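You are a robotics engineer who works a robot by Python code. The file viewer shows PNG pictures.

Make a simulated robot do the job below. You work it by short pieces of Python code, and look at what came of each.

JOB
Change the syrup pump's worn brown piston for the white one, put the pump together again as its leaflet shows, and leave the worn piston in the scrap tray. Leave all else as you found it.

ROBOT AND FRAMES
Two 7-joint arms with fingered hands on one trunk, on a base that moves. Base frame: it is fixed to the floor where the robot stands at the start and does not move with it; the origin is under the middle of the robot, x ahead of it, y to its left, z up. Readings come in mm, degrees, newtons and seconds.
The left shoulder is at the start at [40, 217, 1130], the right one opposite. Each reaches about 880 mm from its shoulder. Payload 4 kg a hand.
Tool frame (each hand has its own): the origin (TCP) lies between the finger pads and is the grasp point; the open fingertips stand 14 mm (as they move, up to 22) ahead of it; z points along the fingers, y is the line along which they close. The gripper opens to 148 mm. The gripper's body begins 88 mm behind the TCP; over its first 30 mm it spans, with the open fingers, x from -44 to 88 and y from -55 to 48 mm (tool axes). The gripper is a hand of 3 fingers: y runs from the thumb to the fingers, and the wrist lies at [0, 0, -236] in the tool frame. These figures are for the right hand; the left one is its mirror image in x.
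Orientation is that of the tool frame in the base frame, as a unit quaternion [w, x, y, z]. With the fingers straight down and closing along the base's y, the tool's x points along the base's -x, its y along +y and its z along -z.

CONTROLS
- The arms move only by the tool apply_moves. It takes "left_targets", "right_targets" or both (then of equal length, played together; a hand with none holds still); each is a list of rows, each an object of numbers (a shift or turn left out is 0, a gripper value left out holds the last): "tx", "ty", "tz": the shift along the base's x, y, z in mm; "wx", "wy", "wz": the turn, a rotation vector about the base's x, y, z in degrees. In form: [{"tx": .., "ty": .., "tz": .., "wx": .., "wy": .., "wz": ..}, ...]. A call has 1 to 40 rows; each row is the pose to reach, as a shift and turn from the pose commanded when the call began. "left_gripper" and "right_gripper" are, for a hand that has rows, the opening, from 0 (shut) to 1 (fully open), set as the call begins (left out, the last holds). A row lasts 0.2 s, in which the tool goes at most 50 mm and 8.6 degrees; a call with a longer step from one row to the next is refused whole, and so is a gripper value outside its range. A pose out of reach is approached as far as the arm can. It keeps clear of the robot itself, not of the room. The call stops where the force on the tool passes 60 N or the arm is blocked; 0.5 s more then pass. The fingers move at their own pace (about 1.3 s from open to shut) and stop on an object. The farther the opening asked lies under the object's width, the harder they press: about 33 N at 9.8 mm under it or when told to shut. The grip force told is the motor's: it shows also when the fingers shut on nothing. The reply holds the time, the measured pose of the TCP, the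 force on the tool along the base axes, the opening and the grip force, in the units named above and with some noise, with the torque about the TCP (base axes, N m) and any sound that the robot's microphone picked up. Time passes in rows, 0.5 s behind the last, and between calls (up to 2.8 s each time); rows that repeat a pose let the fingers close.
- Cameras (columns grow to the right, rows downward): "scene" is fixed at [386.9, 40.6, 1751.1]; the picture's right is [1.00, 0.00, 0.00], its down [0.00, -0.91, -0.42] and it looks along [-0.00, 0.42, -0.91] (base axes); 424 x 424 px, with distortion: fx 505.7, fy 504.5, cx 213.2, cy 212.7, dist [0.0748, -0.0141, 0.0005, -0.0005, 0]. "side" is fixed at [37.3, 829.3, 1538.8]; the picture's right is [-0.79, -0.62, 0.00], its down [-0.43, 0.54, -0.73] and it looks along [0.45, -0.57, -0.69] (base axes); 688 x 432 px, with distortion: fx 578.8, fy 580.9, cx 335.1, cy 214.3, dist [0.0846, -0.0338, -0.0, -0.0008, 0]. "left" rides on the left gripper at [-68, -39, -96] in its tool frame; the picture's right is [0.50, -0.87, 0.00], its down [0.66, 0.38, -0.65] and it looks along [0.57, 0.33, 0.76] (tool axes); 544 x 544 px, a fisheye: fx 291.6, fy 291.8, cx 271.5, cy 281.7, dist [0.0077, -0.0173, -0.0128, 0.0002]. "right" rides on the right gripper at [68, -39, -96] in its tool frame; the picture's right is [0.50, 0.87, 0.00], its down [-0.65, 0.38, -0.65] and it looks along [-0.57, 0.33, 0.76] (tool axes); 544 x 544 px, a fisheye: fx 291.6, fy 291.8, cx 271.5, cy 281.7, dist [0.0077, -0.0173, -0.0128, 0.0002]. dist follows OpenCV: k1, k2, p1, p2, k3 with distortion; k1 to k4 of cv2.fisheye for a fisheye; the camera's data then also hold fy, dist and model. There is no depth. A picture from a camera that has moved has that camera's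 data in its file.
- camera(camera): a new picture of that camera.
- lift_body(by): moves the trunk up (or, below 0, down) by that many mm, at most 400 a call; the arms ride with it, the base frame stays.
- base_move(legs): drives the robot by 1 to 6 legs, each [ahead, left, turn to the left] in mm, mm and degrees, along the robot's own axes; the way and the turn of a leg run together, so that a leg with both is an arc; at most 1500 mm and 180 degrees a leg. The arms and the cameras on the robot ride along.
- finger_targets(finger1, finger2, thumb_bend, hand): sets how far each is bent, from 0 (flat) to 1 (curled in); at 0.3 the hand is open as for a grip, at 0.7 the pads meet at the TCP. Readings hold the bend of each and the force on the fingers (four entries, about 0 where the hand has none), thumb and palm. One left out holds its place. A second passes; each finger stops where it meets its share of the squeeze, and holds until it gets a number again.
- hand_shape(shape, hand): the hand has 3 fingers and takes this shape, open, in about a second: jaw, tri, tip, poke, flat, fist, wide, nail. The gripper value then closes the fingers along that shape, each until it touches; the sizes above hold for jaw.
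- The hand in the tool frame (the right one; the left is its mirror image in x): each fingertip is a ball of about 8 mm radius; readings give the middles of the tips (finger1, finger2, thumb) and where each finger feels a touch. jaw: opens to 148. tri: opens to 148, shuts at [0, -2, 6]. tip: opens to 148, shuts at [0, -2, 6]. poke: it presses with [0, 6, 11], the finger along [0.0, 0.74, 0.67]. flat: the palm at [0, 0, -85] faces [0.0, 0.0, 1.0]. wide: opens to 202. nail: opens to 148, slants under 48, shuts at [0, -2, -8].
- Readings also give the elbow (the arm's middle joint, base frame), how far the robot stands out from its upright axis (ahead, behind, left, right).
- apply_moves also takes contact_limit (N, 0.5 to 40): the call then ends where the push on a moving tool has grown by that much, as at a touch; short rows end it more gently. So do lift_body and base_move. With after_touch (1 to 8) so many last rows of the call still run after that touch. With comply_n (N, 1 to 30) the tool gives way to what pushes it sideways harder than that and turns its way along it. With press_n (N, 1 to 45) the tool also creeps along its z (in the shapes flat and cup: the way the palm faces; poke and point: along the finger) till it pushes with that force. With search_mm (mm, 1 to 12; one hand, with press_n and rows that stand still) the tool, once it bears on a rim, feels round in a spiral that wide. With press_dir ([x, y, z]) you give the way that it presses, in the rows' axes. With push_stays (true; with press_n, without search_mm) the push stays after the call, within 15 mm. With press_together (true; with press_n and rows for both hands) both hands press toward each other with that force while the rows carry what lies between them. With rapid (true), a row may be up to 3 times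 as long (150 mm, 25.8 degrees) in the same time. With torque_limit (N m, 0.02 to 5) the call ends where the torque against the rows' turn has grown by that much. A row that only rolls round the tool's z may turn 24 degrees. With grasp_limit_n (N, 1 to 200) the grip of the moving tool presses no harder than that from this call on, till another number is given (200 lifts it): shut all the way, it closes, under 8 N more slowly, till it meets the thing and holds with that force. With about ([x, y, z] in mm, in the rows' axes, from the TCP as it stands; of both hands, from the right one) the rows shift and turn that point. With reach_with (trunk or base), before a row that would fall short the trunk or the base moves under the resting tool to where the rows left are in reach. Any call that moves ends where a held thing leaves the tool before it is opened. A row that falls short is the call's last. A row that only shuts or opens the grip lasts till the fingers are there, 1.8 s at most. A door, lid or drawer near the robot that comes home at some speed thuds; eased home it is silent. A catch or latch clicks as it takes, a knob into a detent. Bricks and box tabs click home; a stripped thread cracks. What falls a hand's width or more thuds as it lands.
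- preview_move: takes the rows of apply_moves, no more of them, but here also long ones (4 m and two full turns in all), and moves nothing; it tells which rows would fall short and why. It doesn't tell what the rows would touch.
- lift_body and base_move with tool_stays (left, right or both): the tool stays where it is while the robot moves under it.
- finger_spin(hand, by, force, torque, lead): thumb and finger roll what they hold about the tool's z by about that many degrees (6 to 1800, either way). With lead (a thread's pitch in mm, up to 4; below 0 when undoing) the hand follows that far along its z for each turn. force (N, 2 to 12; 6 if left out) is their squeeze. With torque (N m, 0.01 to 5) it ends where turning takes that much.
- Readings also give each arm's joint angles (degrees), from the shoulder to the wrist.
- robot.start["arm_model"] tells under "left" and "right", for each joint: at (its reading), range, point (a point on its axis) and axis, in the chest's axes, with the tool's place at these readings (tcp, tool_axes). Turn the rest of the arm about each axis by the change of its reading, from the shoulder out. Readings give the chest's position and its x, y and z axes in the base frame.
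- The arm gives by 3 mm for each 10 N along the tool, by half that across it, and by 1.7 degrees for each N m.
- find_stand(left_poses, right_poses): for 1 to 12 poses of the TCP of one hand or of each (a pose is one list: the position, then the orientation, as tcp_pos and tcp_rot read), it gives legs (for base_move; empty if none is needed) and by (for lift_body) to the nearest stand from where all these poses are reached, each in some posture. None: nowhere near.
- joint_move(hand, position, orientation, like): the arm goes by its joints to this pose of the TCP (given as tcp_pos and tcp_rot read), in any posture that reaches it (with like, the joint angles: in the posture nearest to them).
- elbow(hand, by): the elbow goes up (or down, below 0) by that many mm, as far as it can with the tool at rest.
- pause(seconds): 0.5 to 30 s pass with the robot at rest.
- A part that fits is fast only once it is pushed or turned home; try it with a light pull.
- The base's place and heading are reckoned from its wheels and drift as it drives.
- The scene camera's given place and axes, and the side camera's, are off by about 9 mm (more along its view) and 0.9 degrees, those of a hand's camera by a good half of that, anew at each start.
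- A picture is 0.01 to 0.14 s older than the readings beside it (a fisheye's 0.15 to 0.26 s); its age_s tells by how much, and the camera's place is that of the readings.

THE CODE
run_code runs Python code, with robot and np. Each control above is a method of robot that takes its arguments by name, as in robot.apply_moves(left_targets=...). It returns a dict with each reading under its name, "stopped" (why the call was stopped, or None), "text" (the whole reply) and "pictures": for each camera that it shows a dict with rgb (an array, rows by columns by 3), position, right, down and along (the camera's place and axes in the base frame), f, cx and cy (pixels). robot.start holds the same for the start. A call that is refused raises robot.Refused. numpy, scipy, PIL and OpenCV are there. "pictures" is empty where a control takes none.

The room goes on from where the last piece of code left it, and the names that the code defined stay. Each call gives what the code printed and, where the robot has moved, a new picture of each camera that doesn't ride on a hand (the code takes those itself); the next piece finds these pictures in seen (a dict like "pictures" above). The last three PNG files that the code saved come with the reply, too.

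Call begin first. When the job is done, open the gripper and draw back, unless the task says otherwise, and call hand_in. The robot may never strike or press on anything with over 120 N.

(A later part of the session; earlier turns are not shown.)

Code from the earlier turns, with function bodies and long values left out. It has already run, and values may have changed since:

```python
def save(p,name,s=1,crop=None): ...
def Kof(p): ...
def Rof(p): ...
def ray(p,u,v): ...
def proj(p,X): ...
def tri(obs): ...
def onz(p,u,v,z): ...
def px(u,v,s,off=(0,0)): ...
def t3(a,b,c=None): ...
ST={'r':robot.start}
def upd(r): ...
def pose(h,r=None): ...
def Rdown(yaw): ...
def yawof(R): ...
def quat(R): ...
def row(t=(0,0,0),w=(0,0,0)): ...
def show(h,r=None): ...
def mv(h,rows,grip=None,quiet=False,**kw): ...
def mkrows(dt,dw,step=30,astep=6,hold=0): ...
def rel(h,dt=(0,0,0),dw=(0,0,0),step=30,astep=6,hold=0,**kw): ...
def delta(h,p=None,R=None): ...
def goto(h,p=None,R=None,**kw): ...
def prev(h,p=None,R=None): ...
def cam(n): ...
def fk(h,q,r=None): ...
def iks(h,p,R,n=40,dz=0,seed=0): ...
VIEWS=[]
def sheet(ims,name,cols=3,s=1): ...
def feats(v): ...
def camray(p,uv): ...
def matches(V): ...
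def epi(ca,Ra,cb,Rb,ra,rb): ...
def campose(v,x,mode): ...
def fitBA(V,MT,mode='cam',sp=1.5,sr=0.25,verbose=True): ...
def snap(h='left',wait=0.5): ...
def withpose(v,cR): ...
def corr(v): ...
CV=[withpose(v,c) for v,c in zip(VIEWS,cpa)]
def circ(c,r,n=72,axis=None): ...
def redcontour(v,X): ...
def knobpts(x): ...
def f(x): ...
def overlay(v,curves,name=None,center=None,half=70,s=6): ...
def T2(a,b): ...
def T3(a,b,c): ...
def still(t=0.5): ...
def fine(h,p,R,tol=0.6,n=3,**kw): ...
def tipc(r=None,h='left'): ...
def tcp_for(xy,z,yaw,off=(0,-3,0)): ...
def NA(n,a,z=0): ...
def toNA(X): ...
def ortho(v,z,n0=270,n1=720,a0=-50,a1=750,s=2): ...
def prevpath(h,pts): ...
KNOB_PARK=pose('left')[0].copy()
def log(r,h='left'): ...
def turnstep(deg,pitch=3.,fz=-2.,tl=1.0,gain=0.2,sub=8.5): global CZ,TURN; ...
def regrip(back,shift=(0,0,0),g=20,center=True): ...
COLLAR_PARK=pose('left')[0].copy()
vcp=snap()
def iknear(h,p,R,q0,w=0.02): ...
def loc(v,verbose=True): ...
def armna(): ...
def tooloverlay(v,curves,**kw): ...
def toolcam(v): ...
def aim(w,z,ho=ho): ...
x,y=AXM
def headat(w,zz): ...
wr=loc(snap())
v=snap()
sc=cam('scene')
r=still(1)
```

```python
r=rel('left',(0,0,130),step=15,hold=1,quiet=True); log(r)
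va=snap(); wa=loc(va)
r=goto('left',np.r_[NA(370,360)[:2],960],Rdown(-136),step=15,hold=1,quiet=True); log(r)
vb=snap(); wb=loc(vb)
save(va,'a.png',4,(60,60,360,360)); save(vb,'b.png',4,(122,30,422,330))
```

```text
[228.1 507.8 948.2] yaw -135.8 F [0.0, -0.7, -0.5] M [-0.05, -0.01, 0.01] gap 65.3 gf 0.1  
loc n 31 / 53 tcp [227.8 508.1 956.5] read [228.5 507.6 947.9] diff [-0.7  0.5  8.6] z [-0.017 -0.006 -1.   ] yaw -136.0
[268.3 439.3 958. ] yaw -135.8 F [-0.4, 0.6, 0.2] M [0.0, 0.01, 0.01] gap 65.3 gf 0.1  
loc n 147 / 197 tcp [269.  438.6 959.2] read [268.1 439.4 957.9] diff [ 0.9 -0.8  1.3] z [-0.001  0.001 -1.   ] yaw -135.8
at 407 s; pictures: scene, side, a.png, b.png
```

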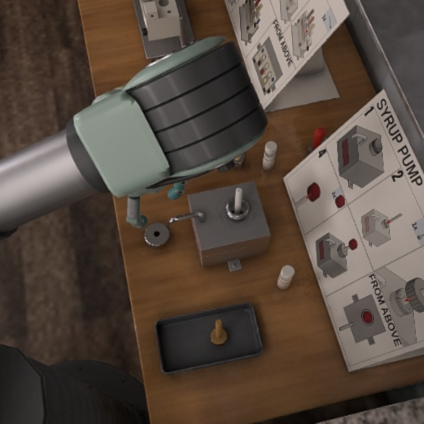

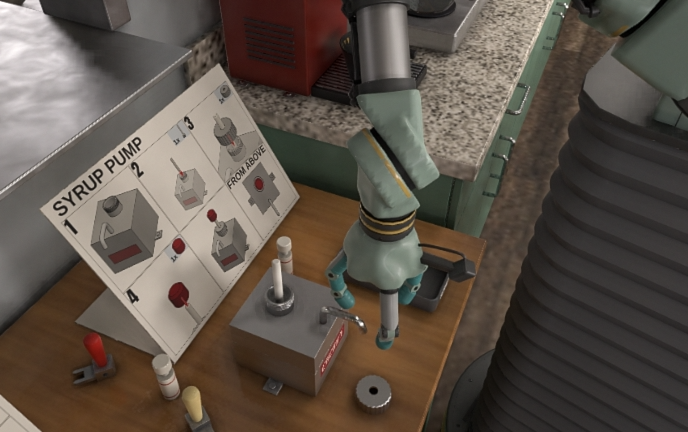

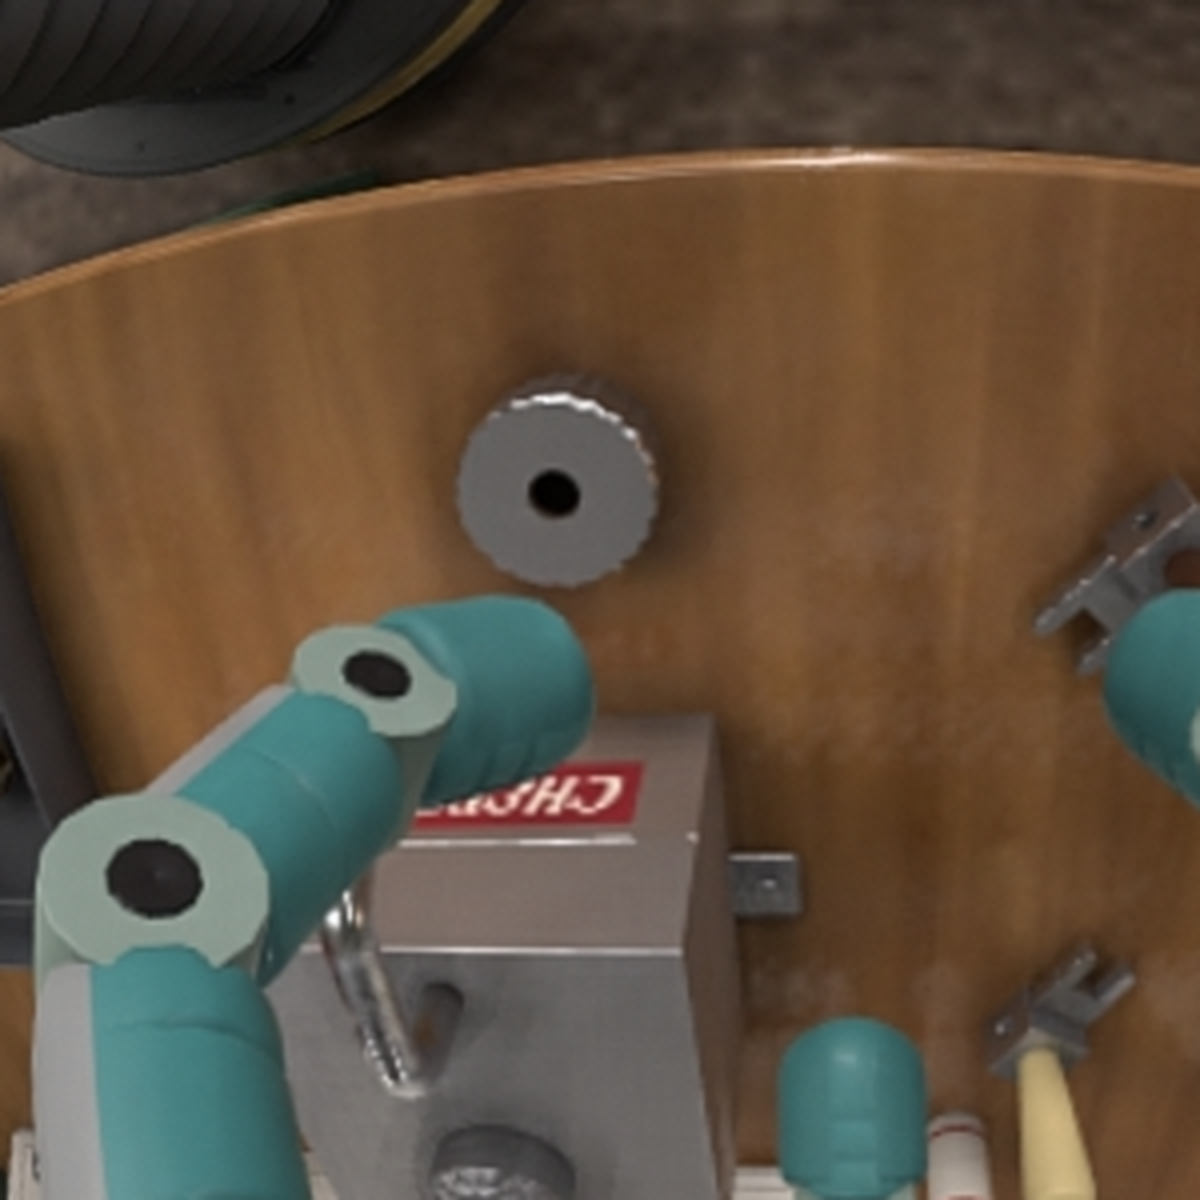

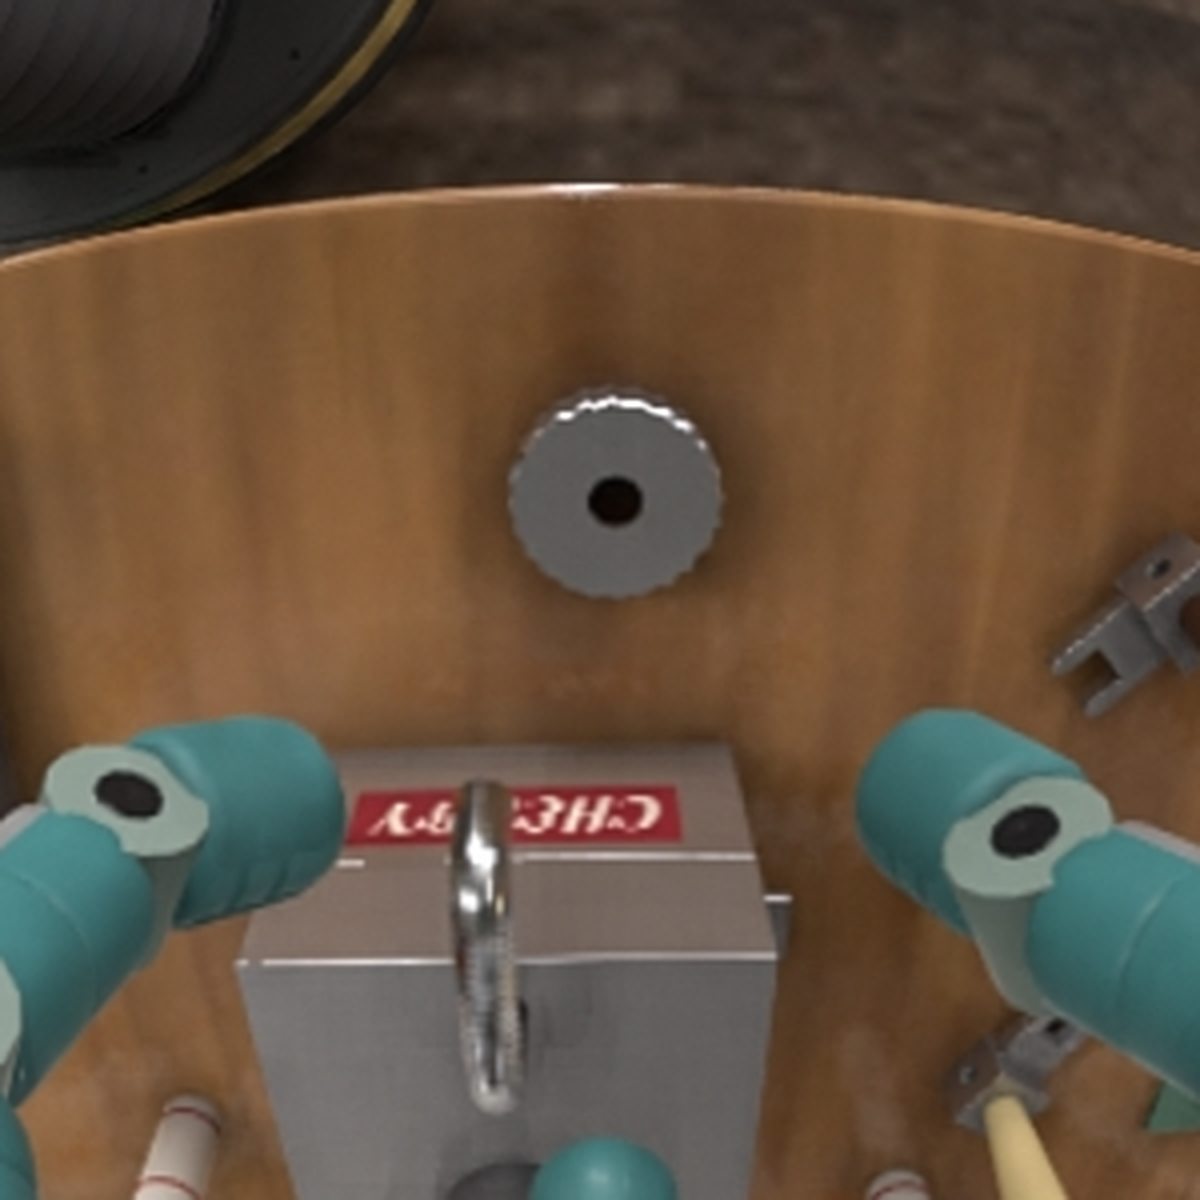

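```python
X=tri([(wb,*px(615,501,4,(122,30))),(corr(va),*px(554,494,4,(60,60)))]); print(X,toNA(X[0]))
C=onz(wb,*px(615,501,4,(122,30)),779.5); print(C,toNA(C))
S=tri([(wb,*px(484,782,4,(122,30))),(CV[8],*px(778,361,2.5)),(CV[0],*px(703,139,2.5))]); print('spout tip',S,toNA(S[0]))
S=tri([(wb,*px(482,860,4,(122,30))),(CV[8],*px(782,400,2.5)),(CV[0],*px(703,160,2.5))]); print('spout bend',S,toNA(S[0]))
sp=[NA(n,340,z) for n in range(380,465,5) for z in (860,870,880,890)]
sheet([overlay(CV[3],[sp],center=NA(420,340,875),half=50,s=8),overlay(CV[5],[sp],center=NA(420,340,875),half=50,s=8)],'v.png',2)
```

```text
(array([263.8, 443.9, 774.2]), [0.7, 0.7]) (np.float64(364.0), np.float64(366.3))
[261.8 443.1 779.5] (np.float64(361.9), np.float64(366.0))
spout tip (array([294.5, 424.9, 869.7]), [0.3, 0.2, 0.4]) (np.float64(389.1), np.float64(340.4))
spout bend (array([304.1, 427.1, 880.7]), [0.4, 0.3, 0.3]) (np.float64(399.0), np.float64(340.1))
at 407 s; pictures: v.png
```

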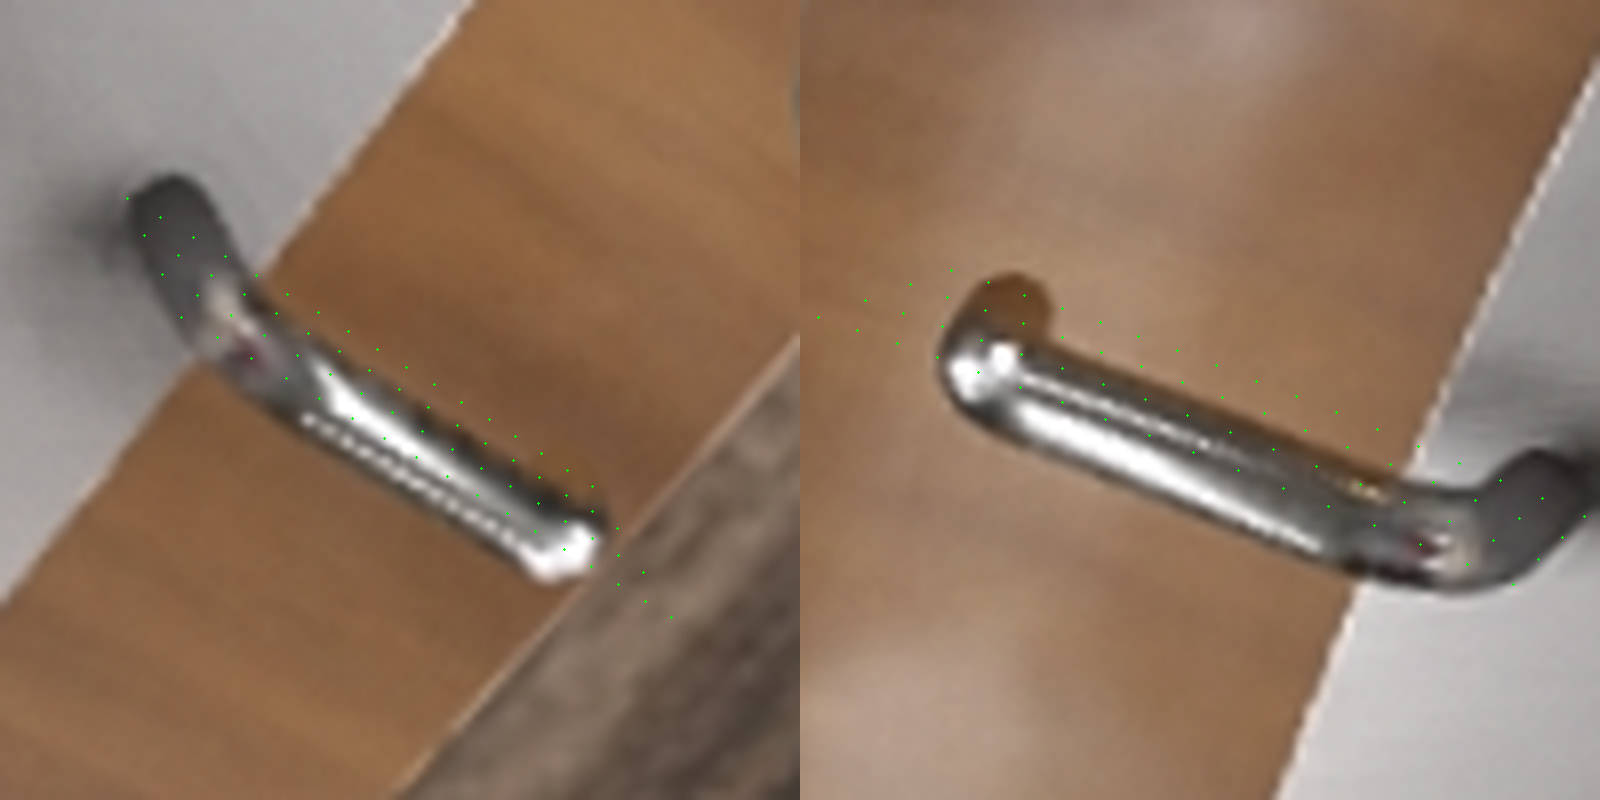

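```python
G=NA(365.5,409)[:2]
r=goto('left',np.r_[G,960],Rdown(-112),step=15,hold=3,quiet=True,grip=1.0); log(r)
prevpath('left',[(np.r_[G,778],Rdown(-112))])
r=goto('left',np.r_[G,915],Rdown(-112),step=10,hold=1,quiet=True); log(r)
v=snap(); w=corr(v); p,R=pose('left')
tips=[p+R.apply(t) for t in ST['r']['left_fingertips']]; print([toNA(t) for t in tips])
overlay(w,[circ(np.r_[t[:2],772],10) for t in tips]+[circ(np.r_[C[:2],779.5],25.5),circ(np.r_[p[:2],878],55)],'v.png',half=272,s=2.4)
save(cam('side'),'side.png',5,(270,230,480,432))
```

```text
[255.6 486.  962.4] yaw -112.3 F [-0.09, -0.05, 0.01] M [0.01, 0.04, 0.03] gap 146.7 gf 0.0  
every row is in reach
left fingertips at the last pose, as now bent (base frame): [[267.0, 404.0, 770.0], [319.0, 536.0, 771.0], [179.0, 515.0, 771.0]]
[255.1 485.9 915.2] yaw -111.9 F [-0.3, 0.5, 0.1] M [0.01, 0.04, 0.01] gap 146.7 gf 0.1  
[(np.float64(357.0), np.float64(328.5)), (np.float64(440.6), np.float64(442.2)), (np.float64(299.6), np.float64(457.2))]
at 411 s; pictures: scene, side, v.png, side.png
```

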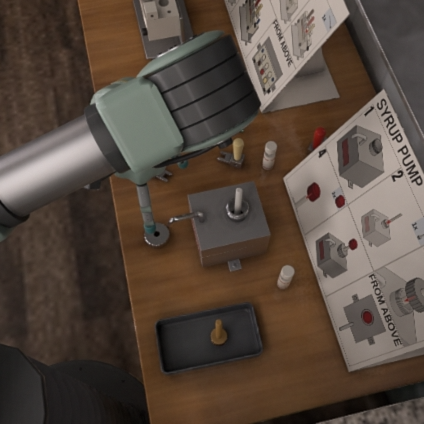

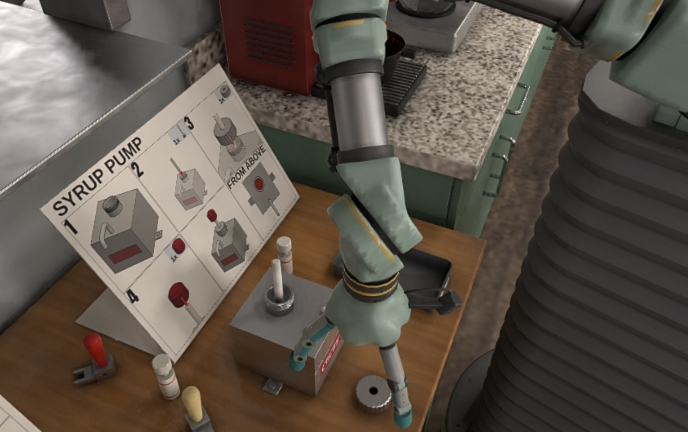

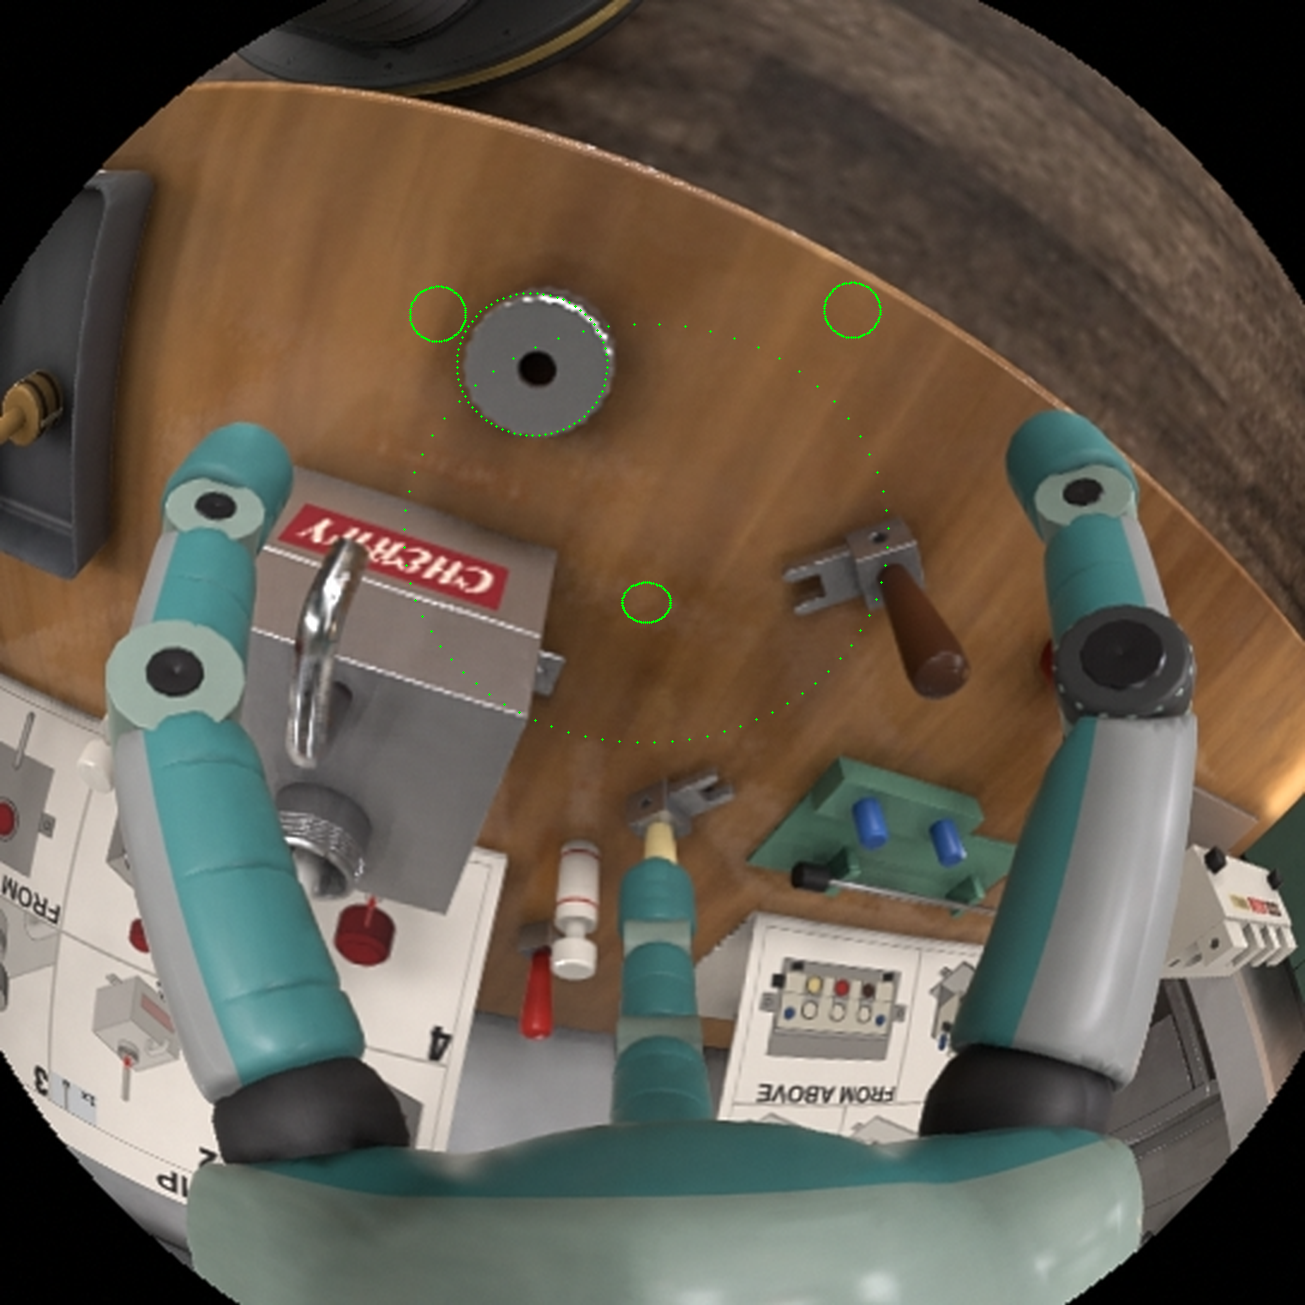

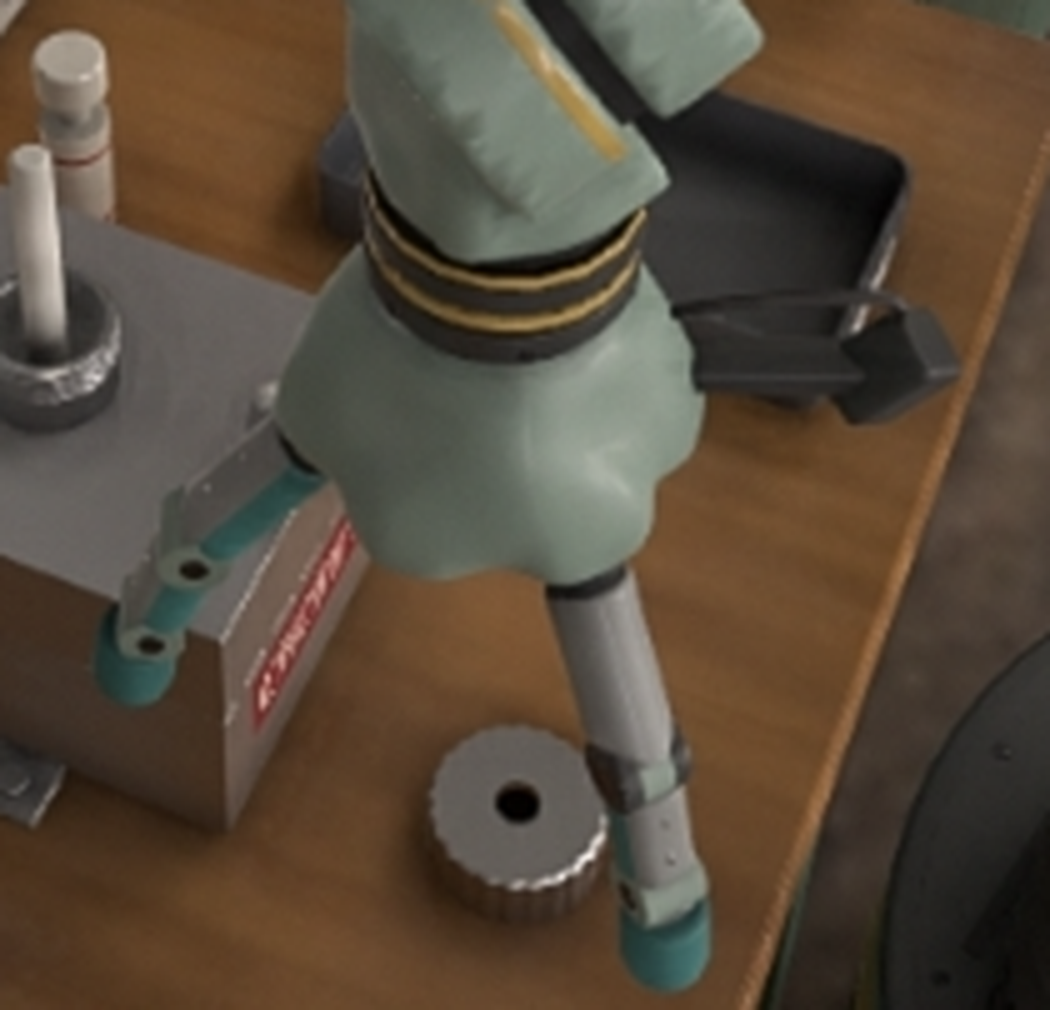

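```python
r=rel('left',NA(0.5,-2.0,-110),step=6,hold=1,quiet=True,contact_limit=2.5); log(r)
v=snap(); w=corr(v); p,R=pose('left'); tips=[p+R.apply(t) for t in ST['r']['left_fingertips']]; print(toNA(p),[toNA(t) for t in tips])
overlay(w,[circ(np.r_[t[:2],772],10) for t in tips]+[circ(np.r_[C[:2],779.5],25.5)],'v.png',half=272,s=2.4)
save(cam('side'),'side.png',5,(270,230,480,432))
save(cam('scene'),'sc.png',6,(90,130,260,290))
```

```text
[257.2 483.8 803.3] yaw -111.8 F [-0.3, -1.1, 0.2] M [-0.05, 0.0, 0.02] gap 146.7 gf 0.1  
(np.float64(367.3), np.float64(406.5)) [(np.float64(358.6), np.float64(325.8)), (np.float64(442.2), np.float64(439.6)), (np.float64(301.2), np.float64(454.5))]
at 416 s; pictures: scene, side, v.png, side.png, sc.png
```

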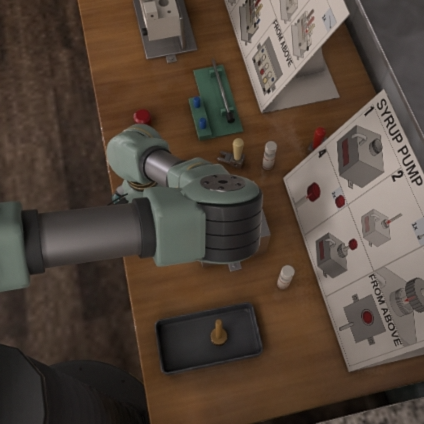

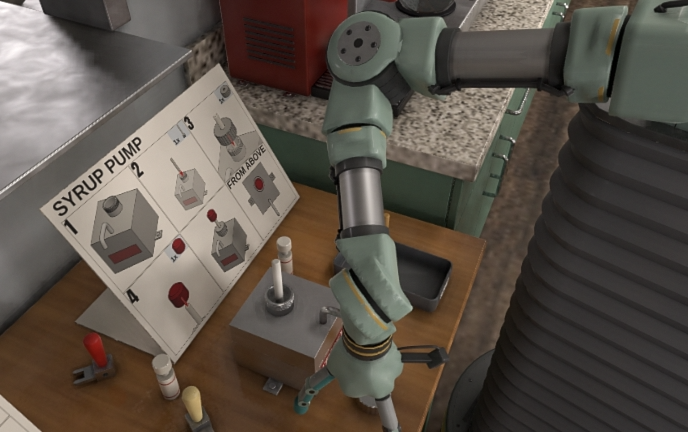

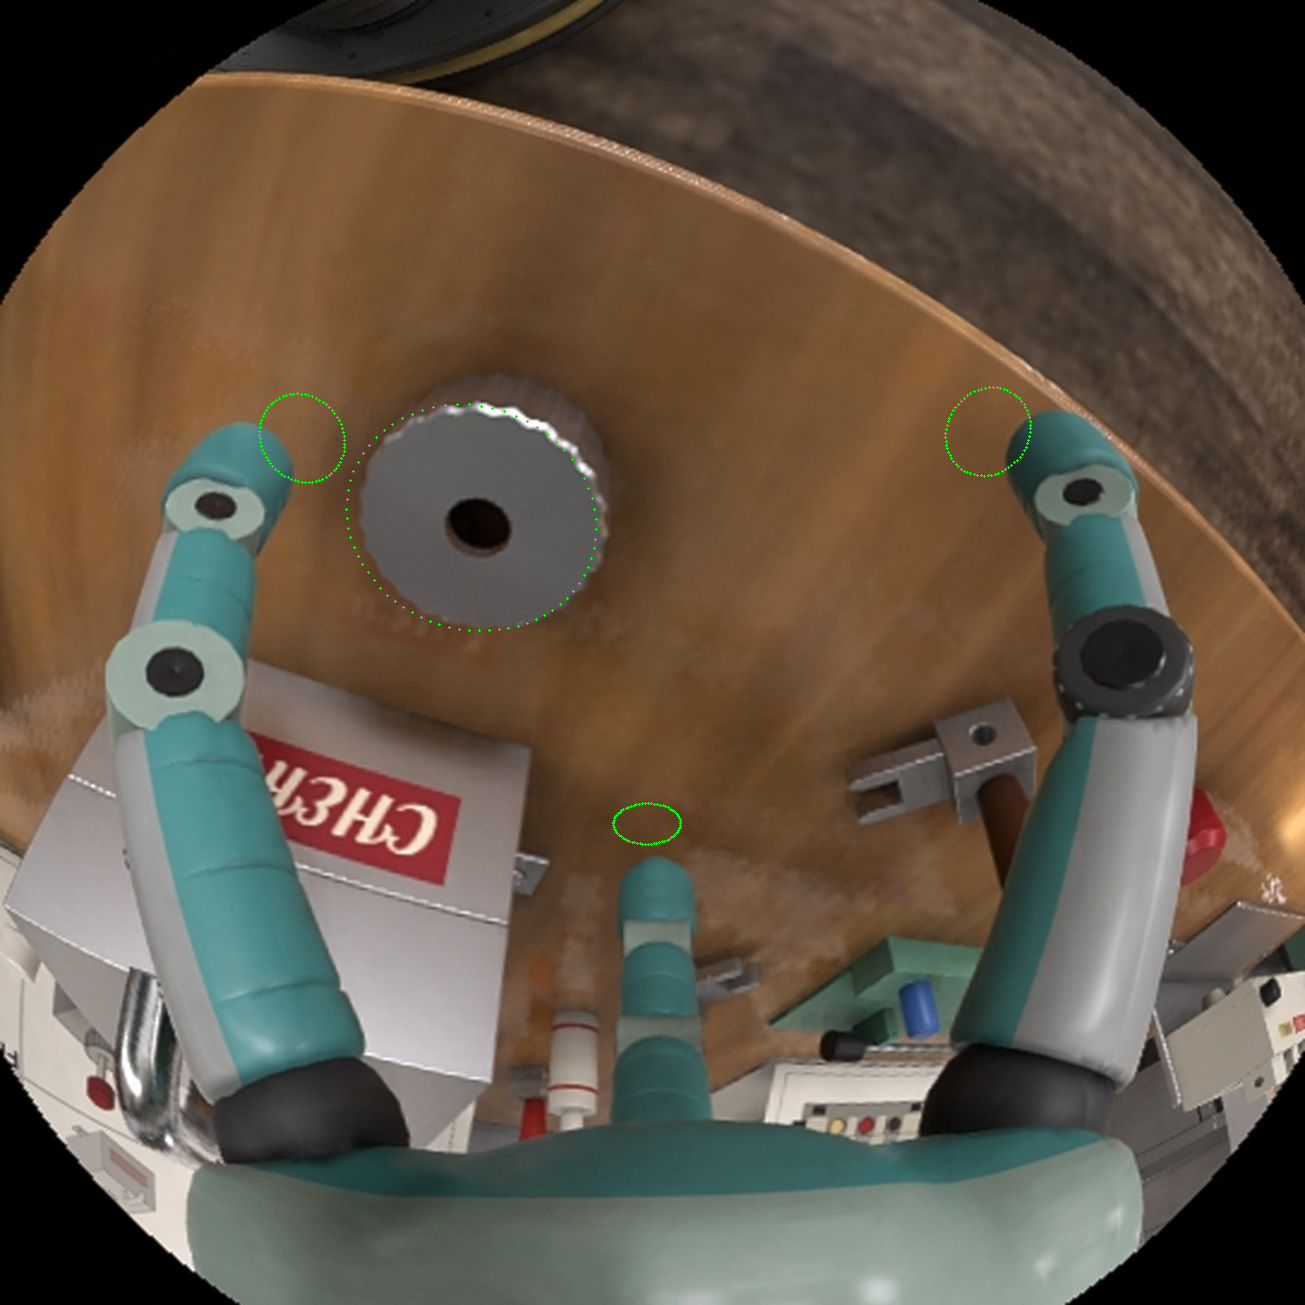

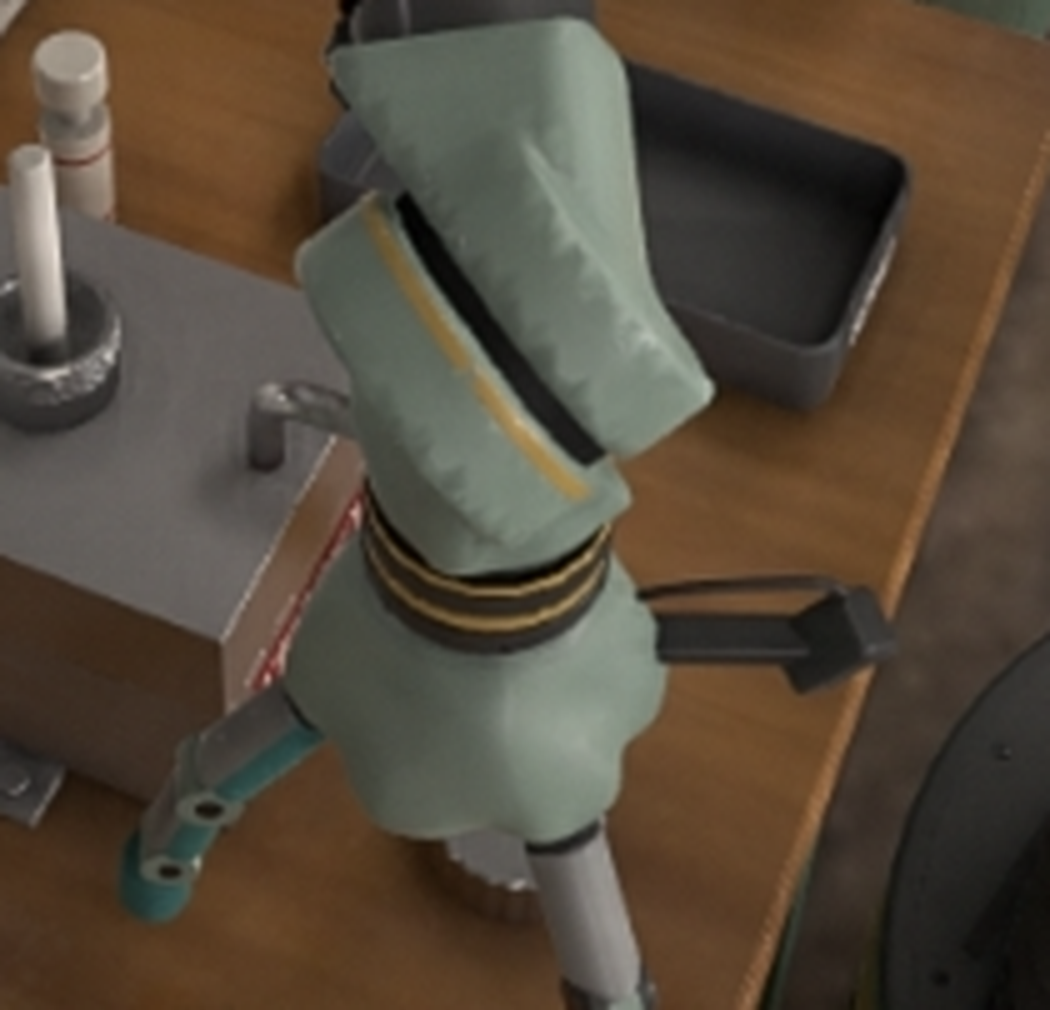

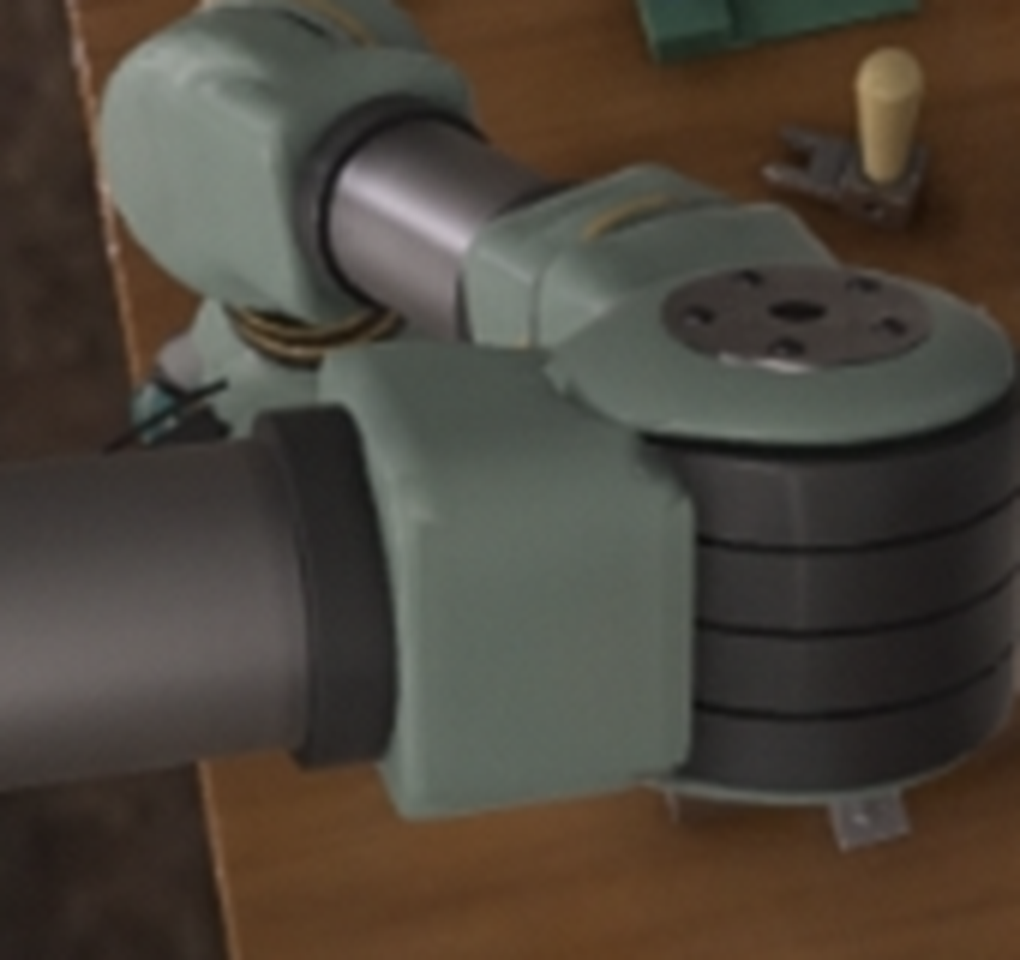

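```python
c=onz(w,*px(478,527,2.4),779.5); print(toNA(c))
r=rel('left',NA(-2.5,3.0,-26),step=2,hold=1,quiet=True,contact_limit=2); log(r)
ims=[snap()]
if not r['stopped']:
    for g in (0.9,0.8,0.7):
        r=mv('left',[row()]*2,grip=g,quiet=True,grasp_limit_n=8); log(r); print(r['left_finger forces'],r['left_fingertips']); ims.append(snap())
sheet([a['rgb'][130:420,60:484] for a in ims],'v.png',2,2.2)
```

```text
(np.float64(361.1), np.float64(368.0))
[252.  484.9 777.5] yaw -111.9 F [0.3, -0.6, 1.1] M [0.01, 0.01, 0.03] gap 146.7 gf 0.1  
[252.4 485.1 777.6] yaw -111.9 F [-0.02, -0.21, 0.04] M [0.01, -0.02, 0.05] gap 129.5 gf 0.1  
[0.0, 0.0, 0.0, 0.0, 0.0, 0.0] [[-65.3, 38.0, 6.4], [63.8, 37.2, 5.5], [0.4, -74.2, 5.8]]
[252.4 484.9 777.6] yaw -111.9 F [0.21, -0.28, -0.15] M [0.01, -0.04, 0.02] gap 117.8 gf 0.0  
[0.0, 0.0, 0.0, 0.0, 0.1, 0.0] [[-58.0, 33.3, 5.7], [58.2, 33.3, 7.1], [-0.7, -67.0, 6.9]]
[252.3 485.  777.6] yaw -111.9 F [0.0, -0.19, -0.01] M [-0.01, -0.02, 0.01] gap 102.7 gf 0.0  
[0.1, 0.1, 0.0, 0.0, 0.0, 0.0] [[-52.4, 30.3, 5.5], [50.8, 30.2, 6.1], [0.1, -59.2, 5.1]]
at 425 s; pictures: scene, side, v.png
```

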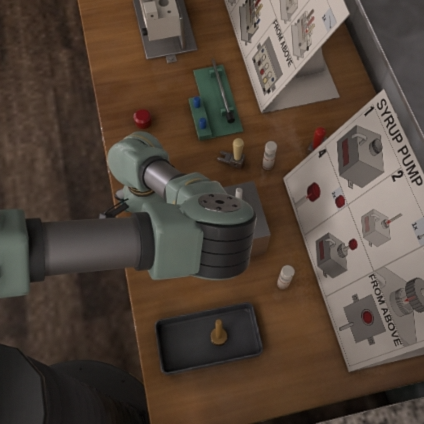

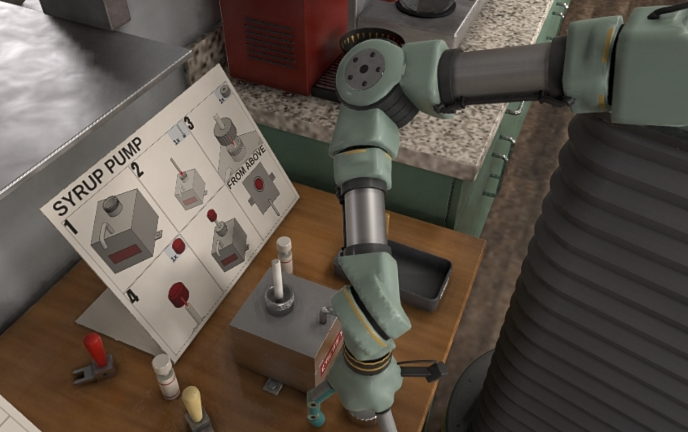

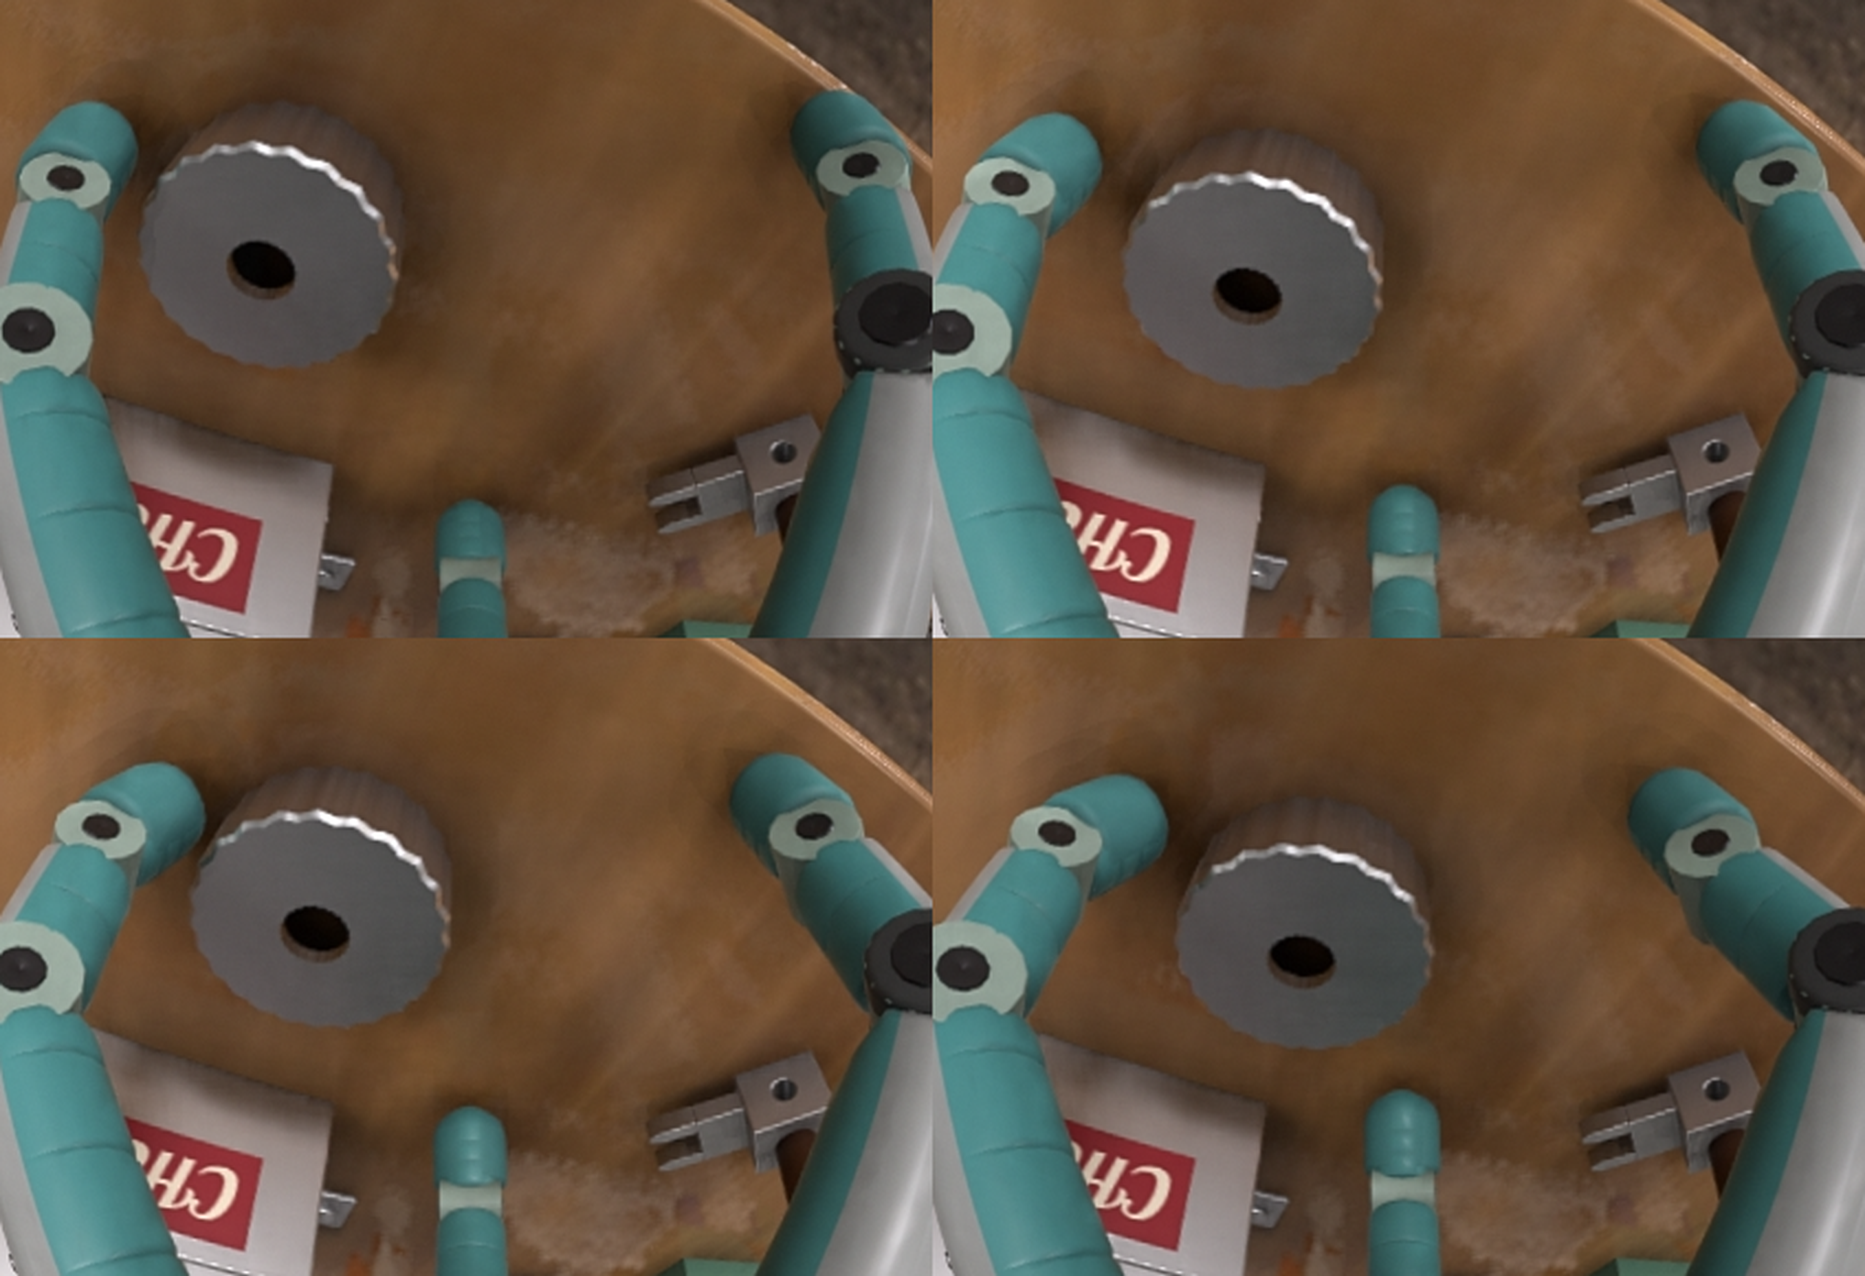

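```python
ims=[]
for g in (0.63,0.56,0.49,0.42):
    r=mv('left',[row()]*2,grip=g,quiet=True); log(r); ims.append(snap())
sheet([a['rgb'][150:400,110:434] for a in ims],'v.png',2,2.6)
```

```text
[252.3 485.  777.6] yaw -111.9 F [-0.13, -0.15, 0.12] M [0.01, 0.02, -0.05] gap 93.4 gf 0.1  
[252.3 485.  777.6] yaw -111.9 F [-0.11, 0.0, 0.05] M [0.03, -0.02, 0.02] gap 82.2 gf 0.1  
[252.3 485.  777.6] yaw -111.9 F [-0.15, -0.36, 0.31] M [-0.02, 0.01, 0.02] gap 72.1 gf 0.0  
[252.3 484.9 777.7] yaw -111.9 F [-0.22, -0.14, -0.16] M [-0.02, 0.01, -0.04] gap 61.9 gf 0.0
at 432 s; pictures: scene, side, v.png
```

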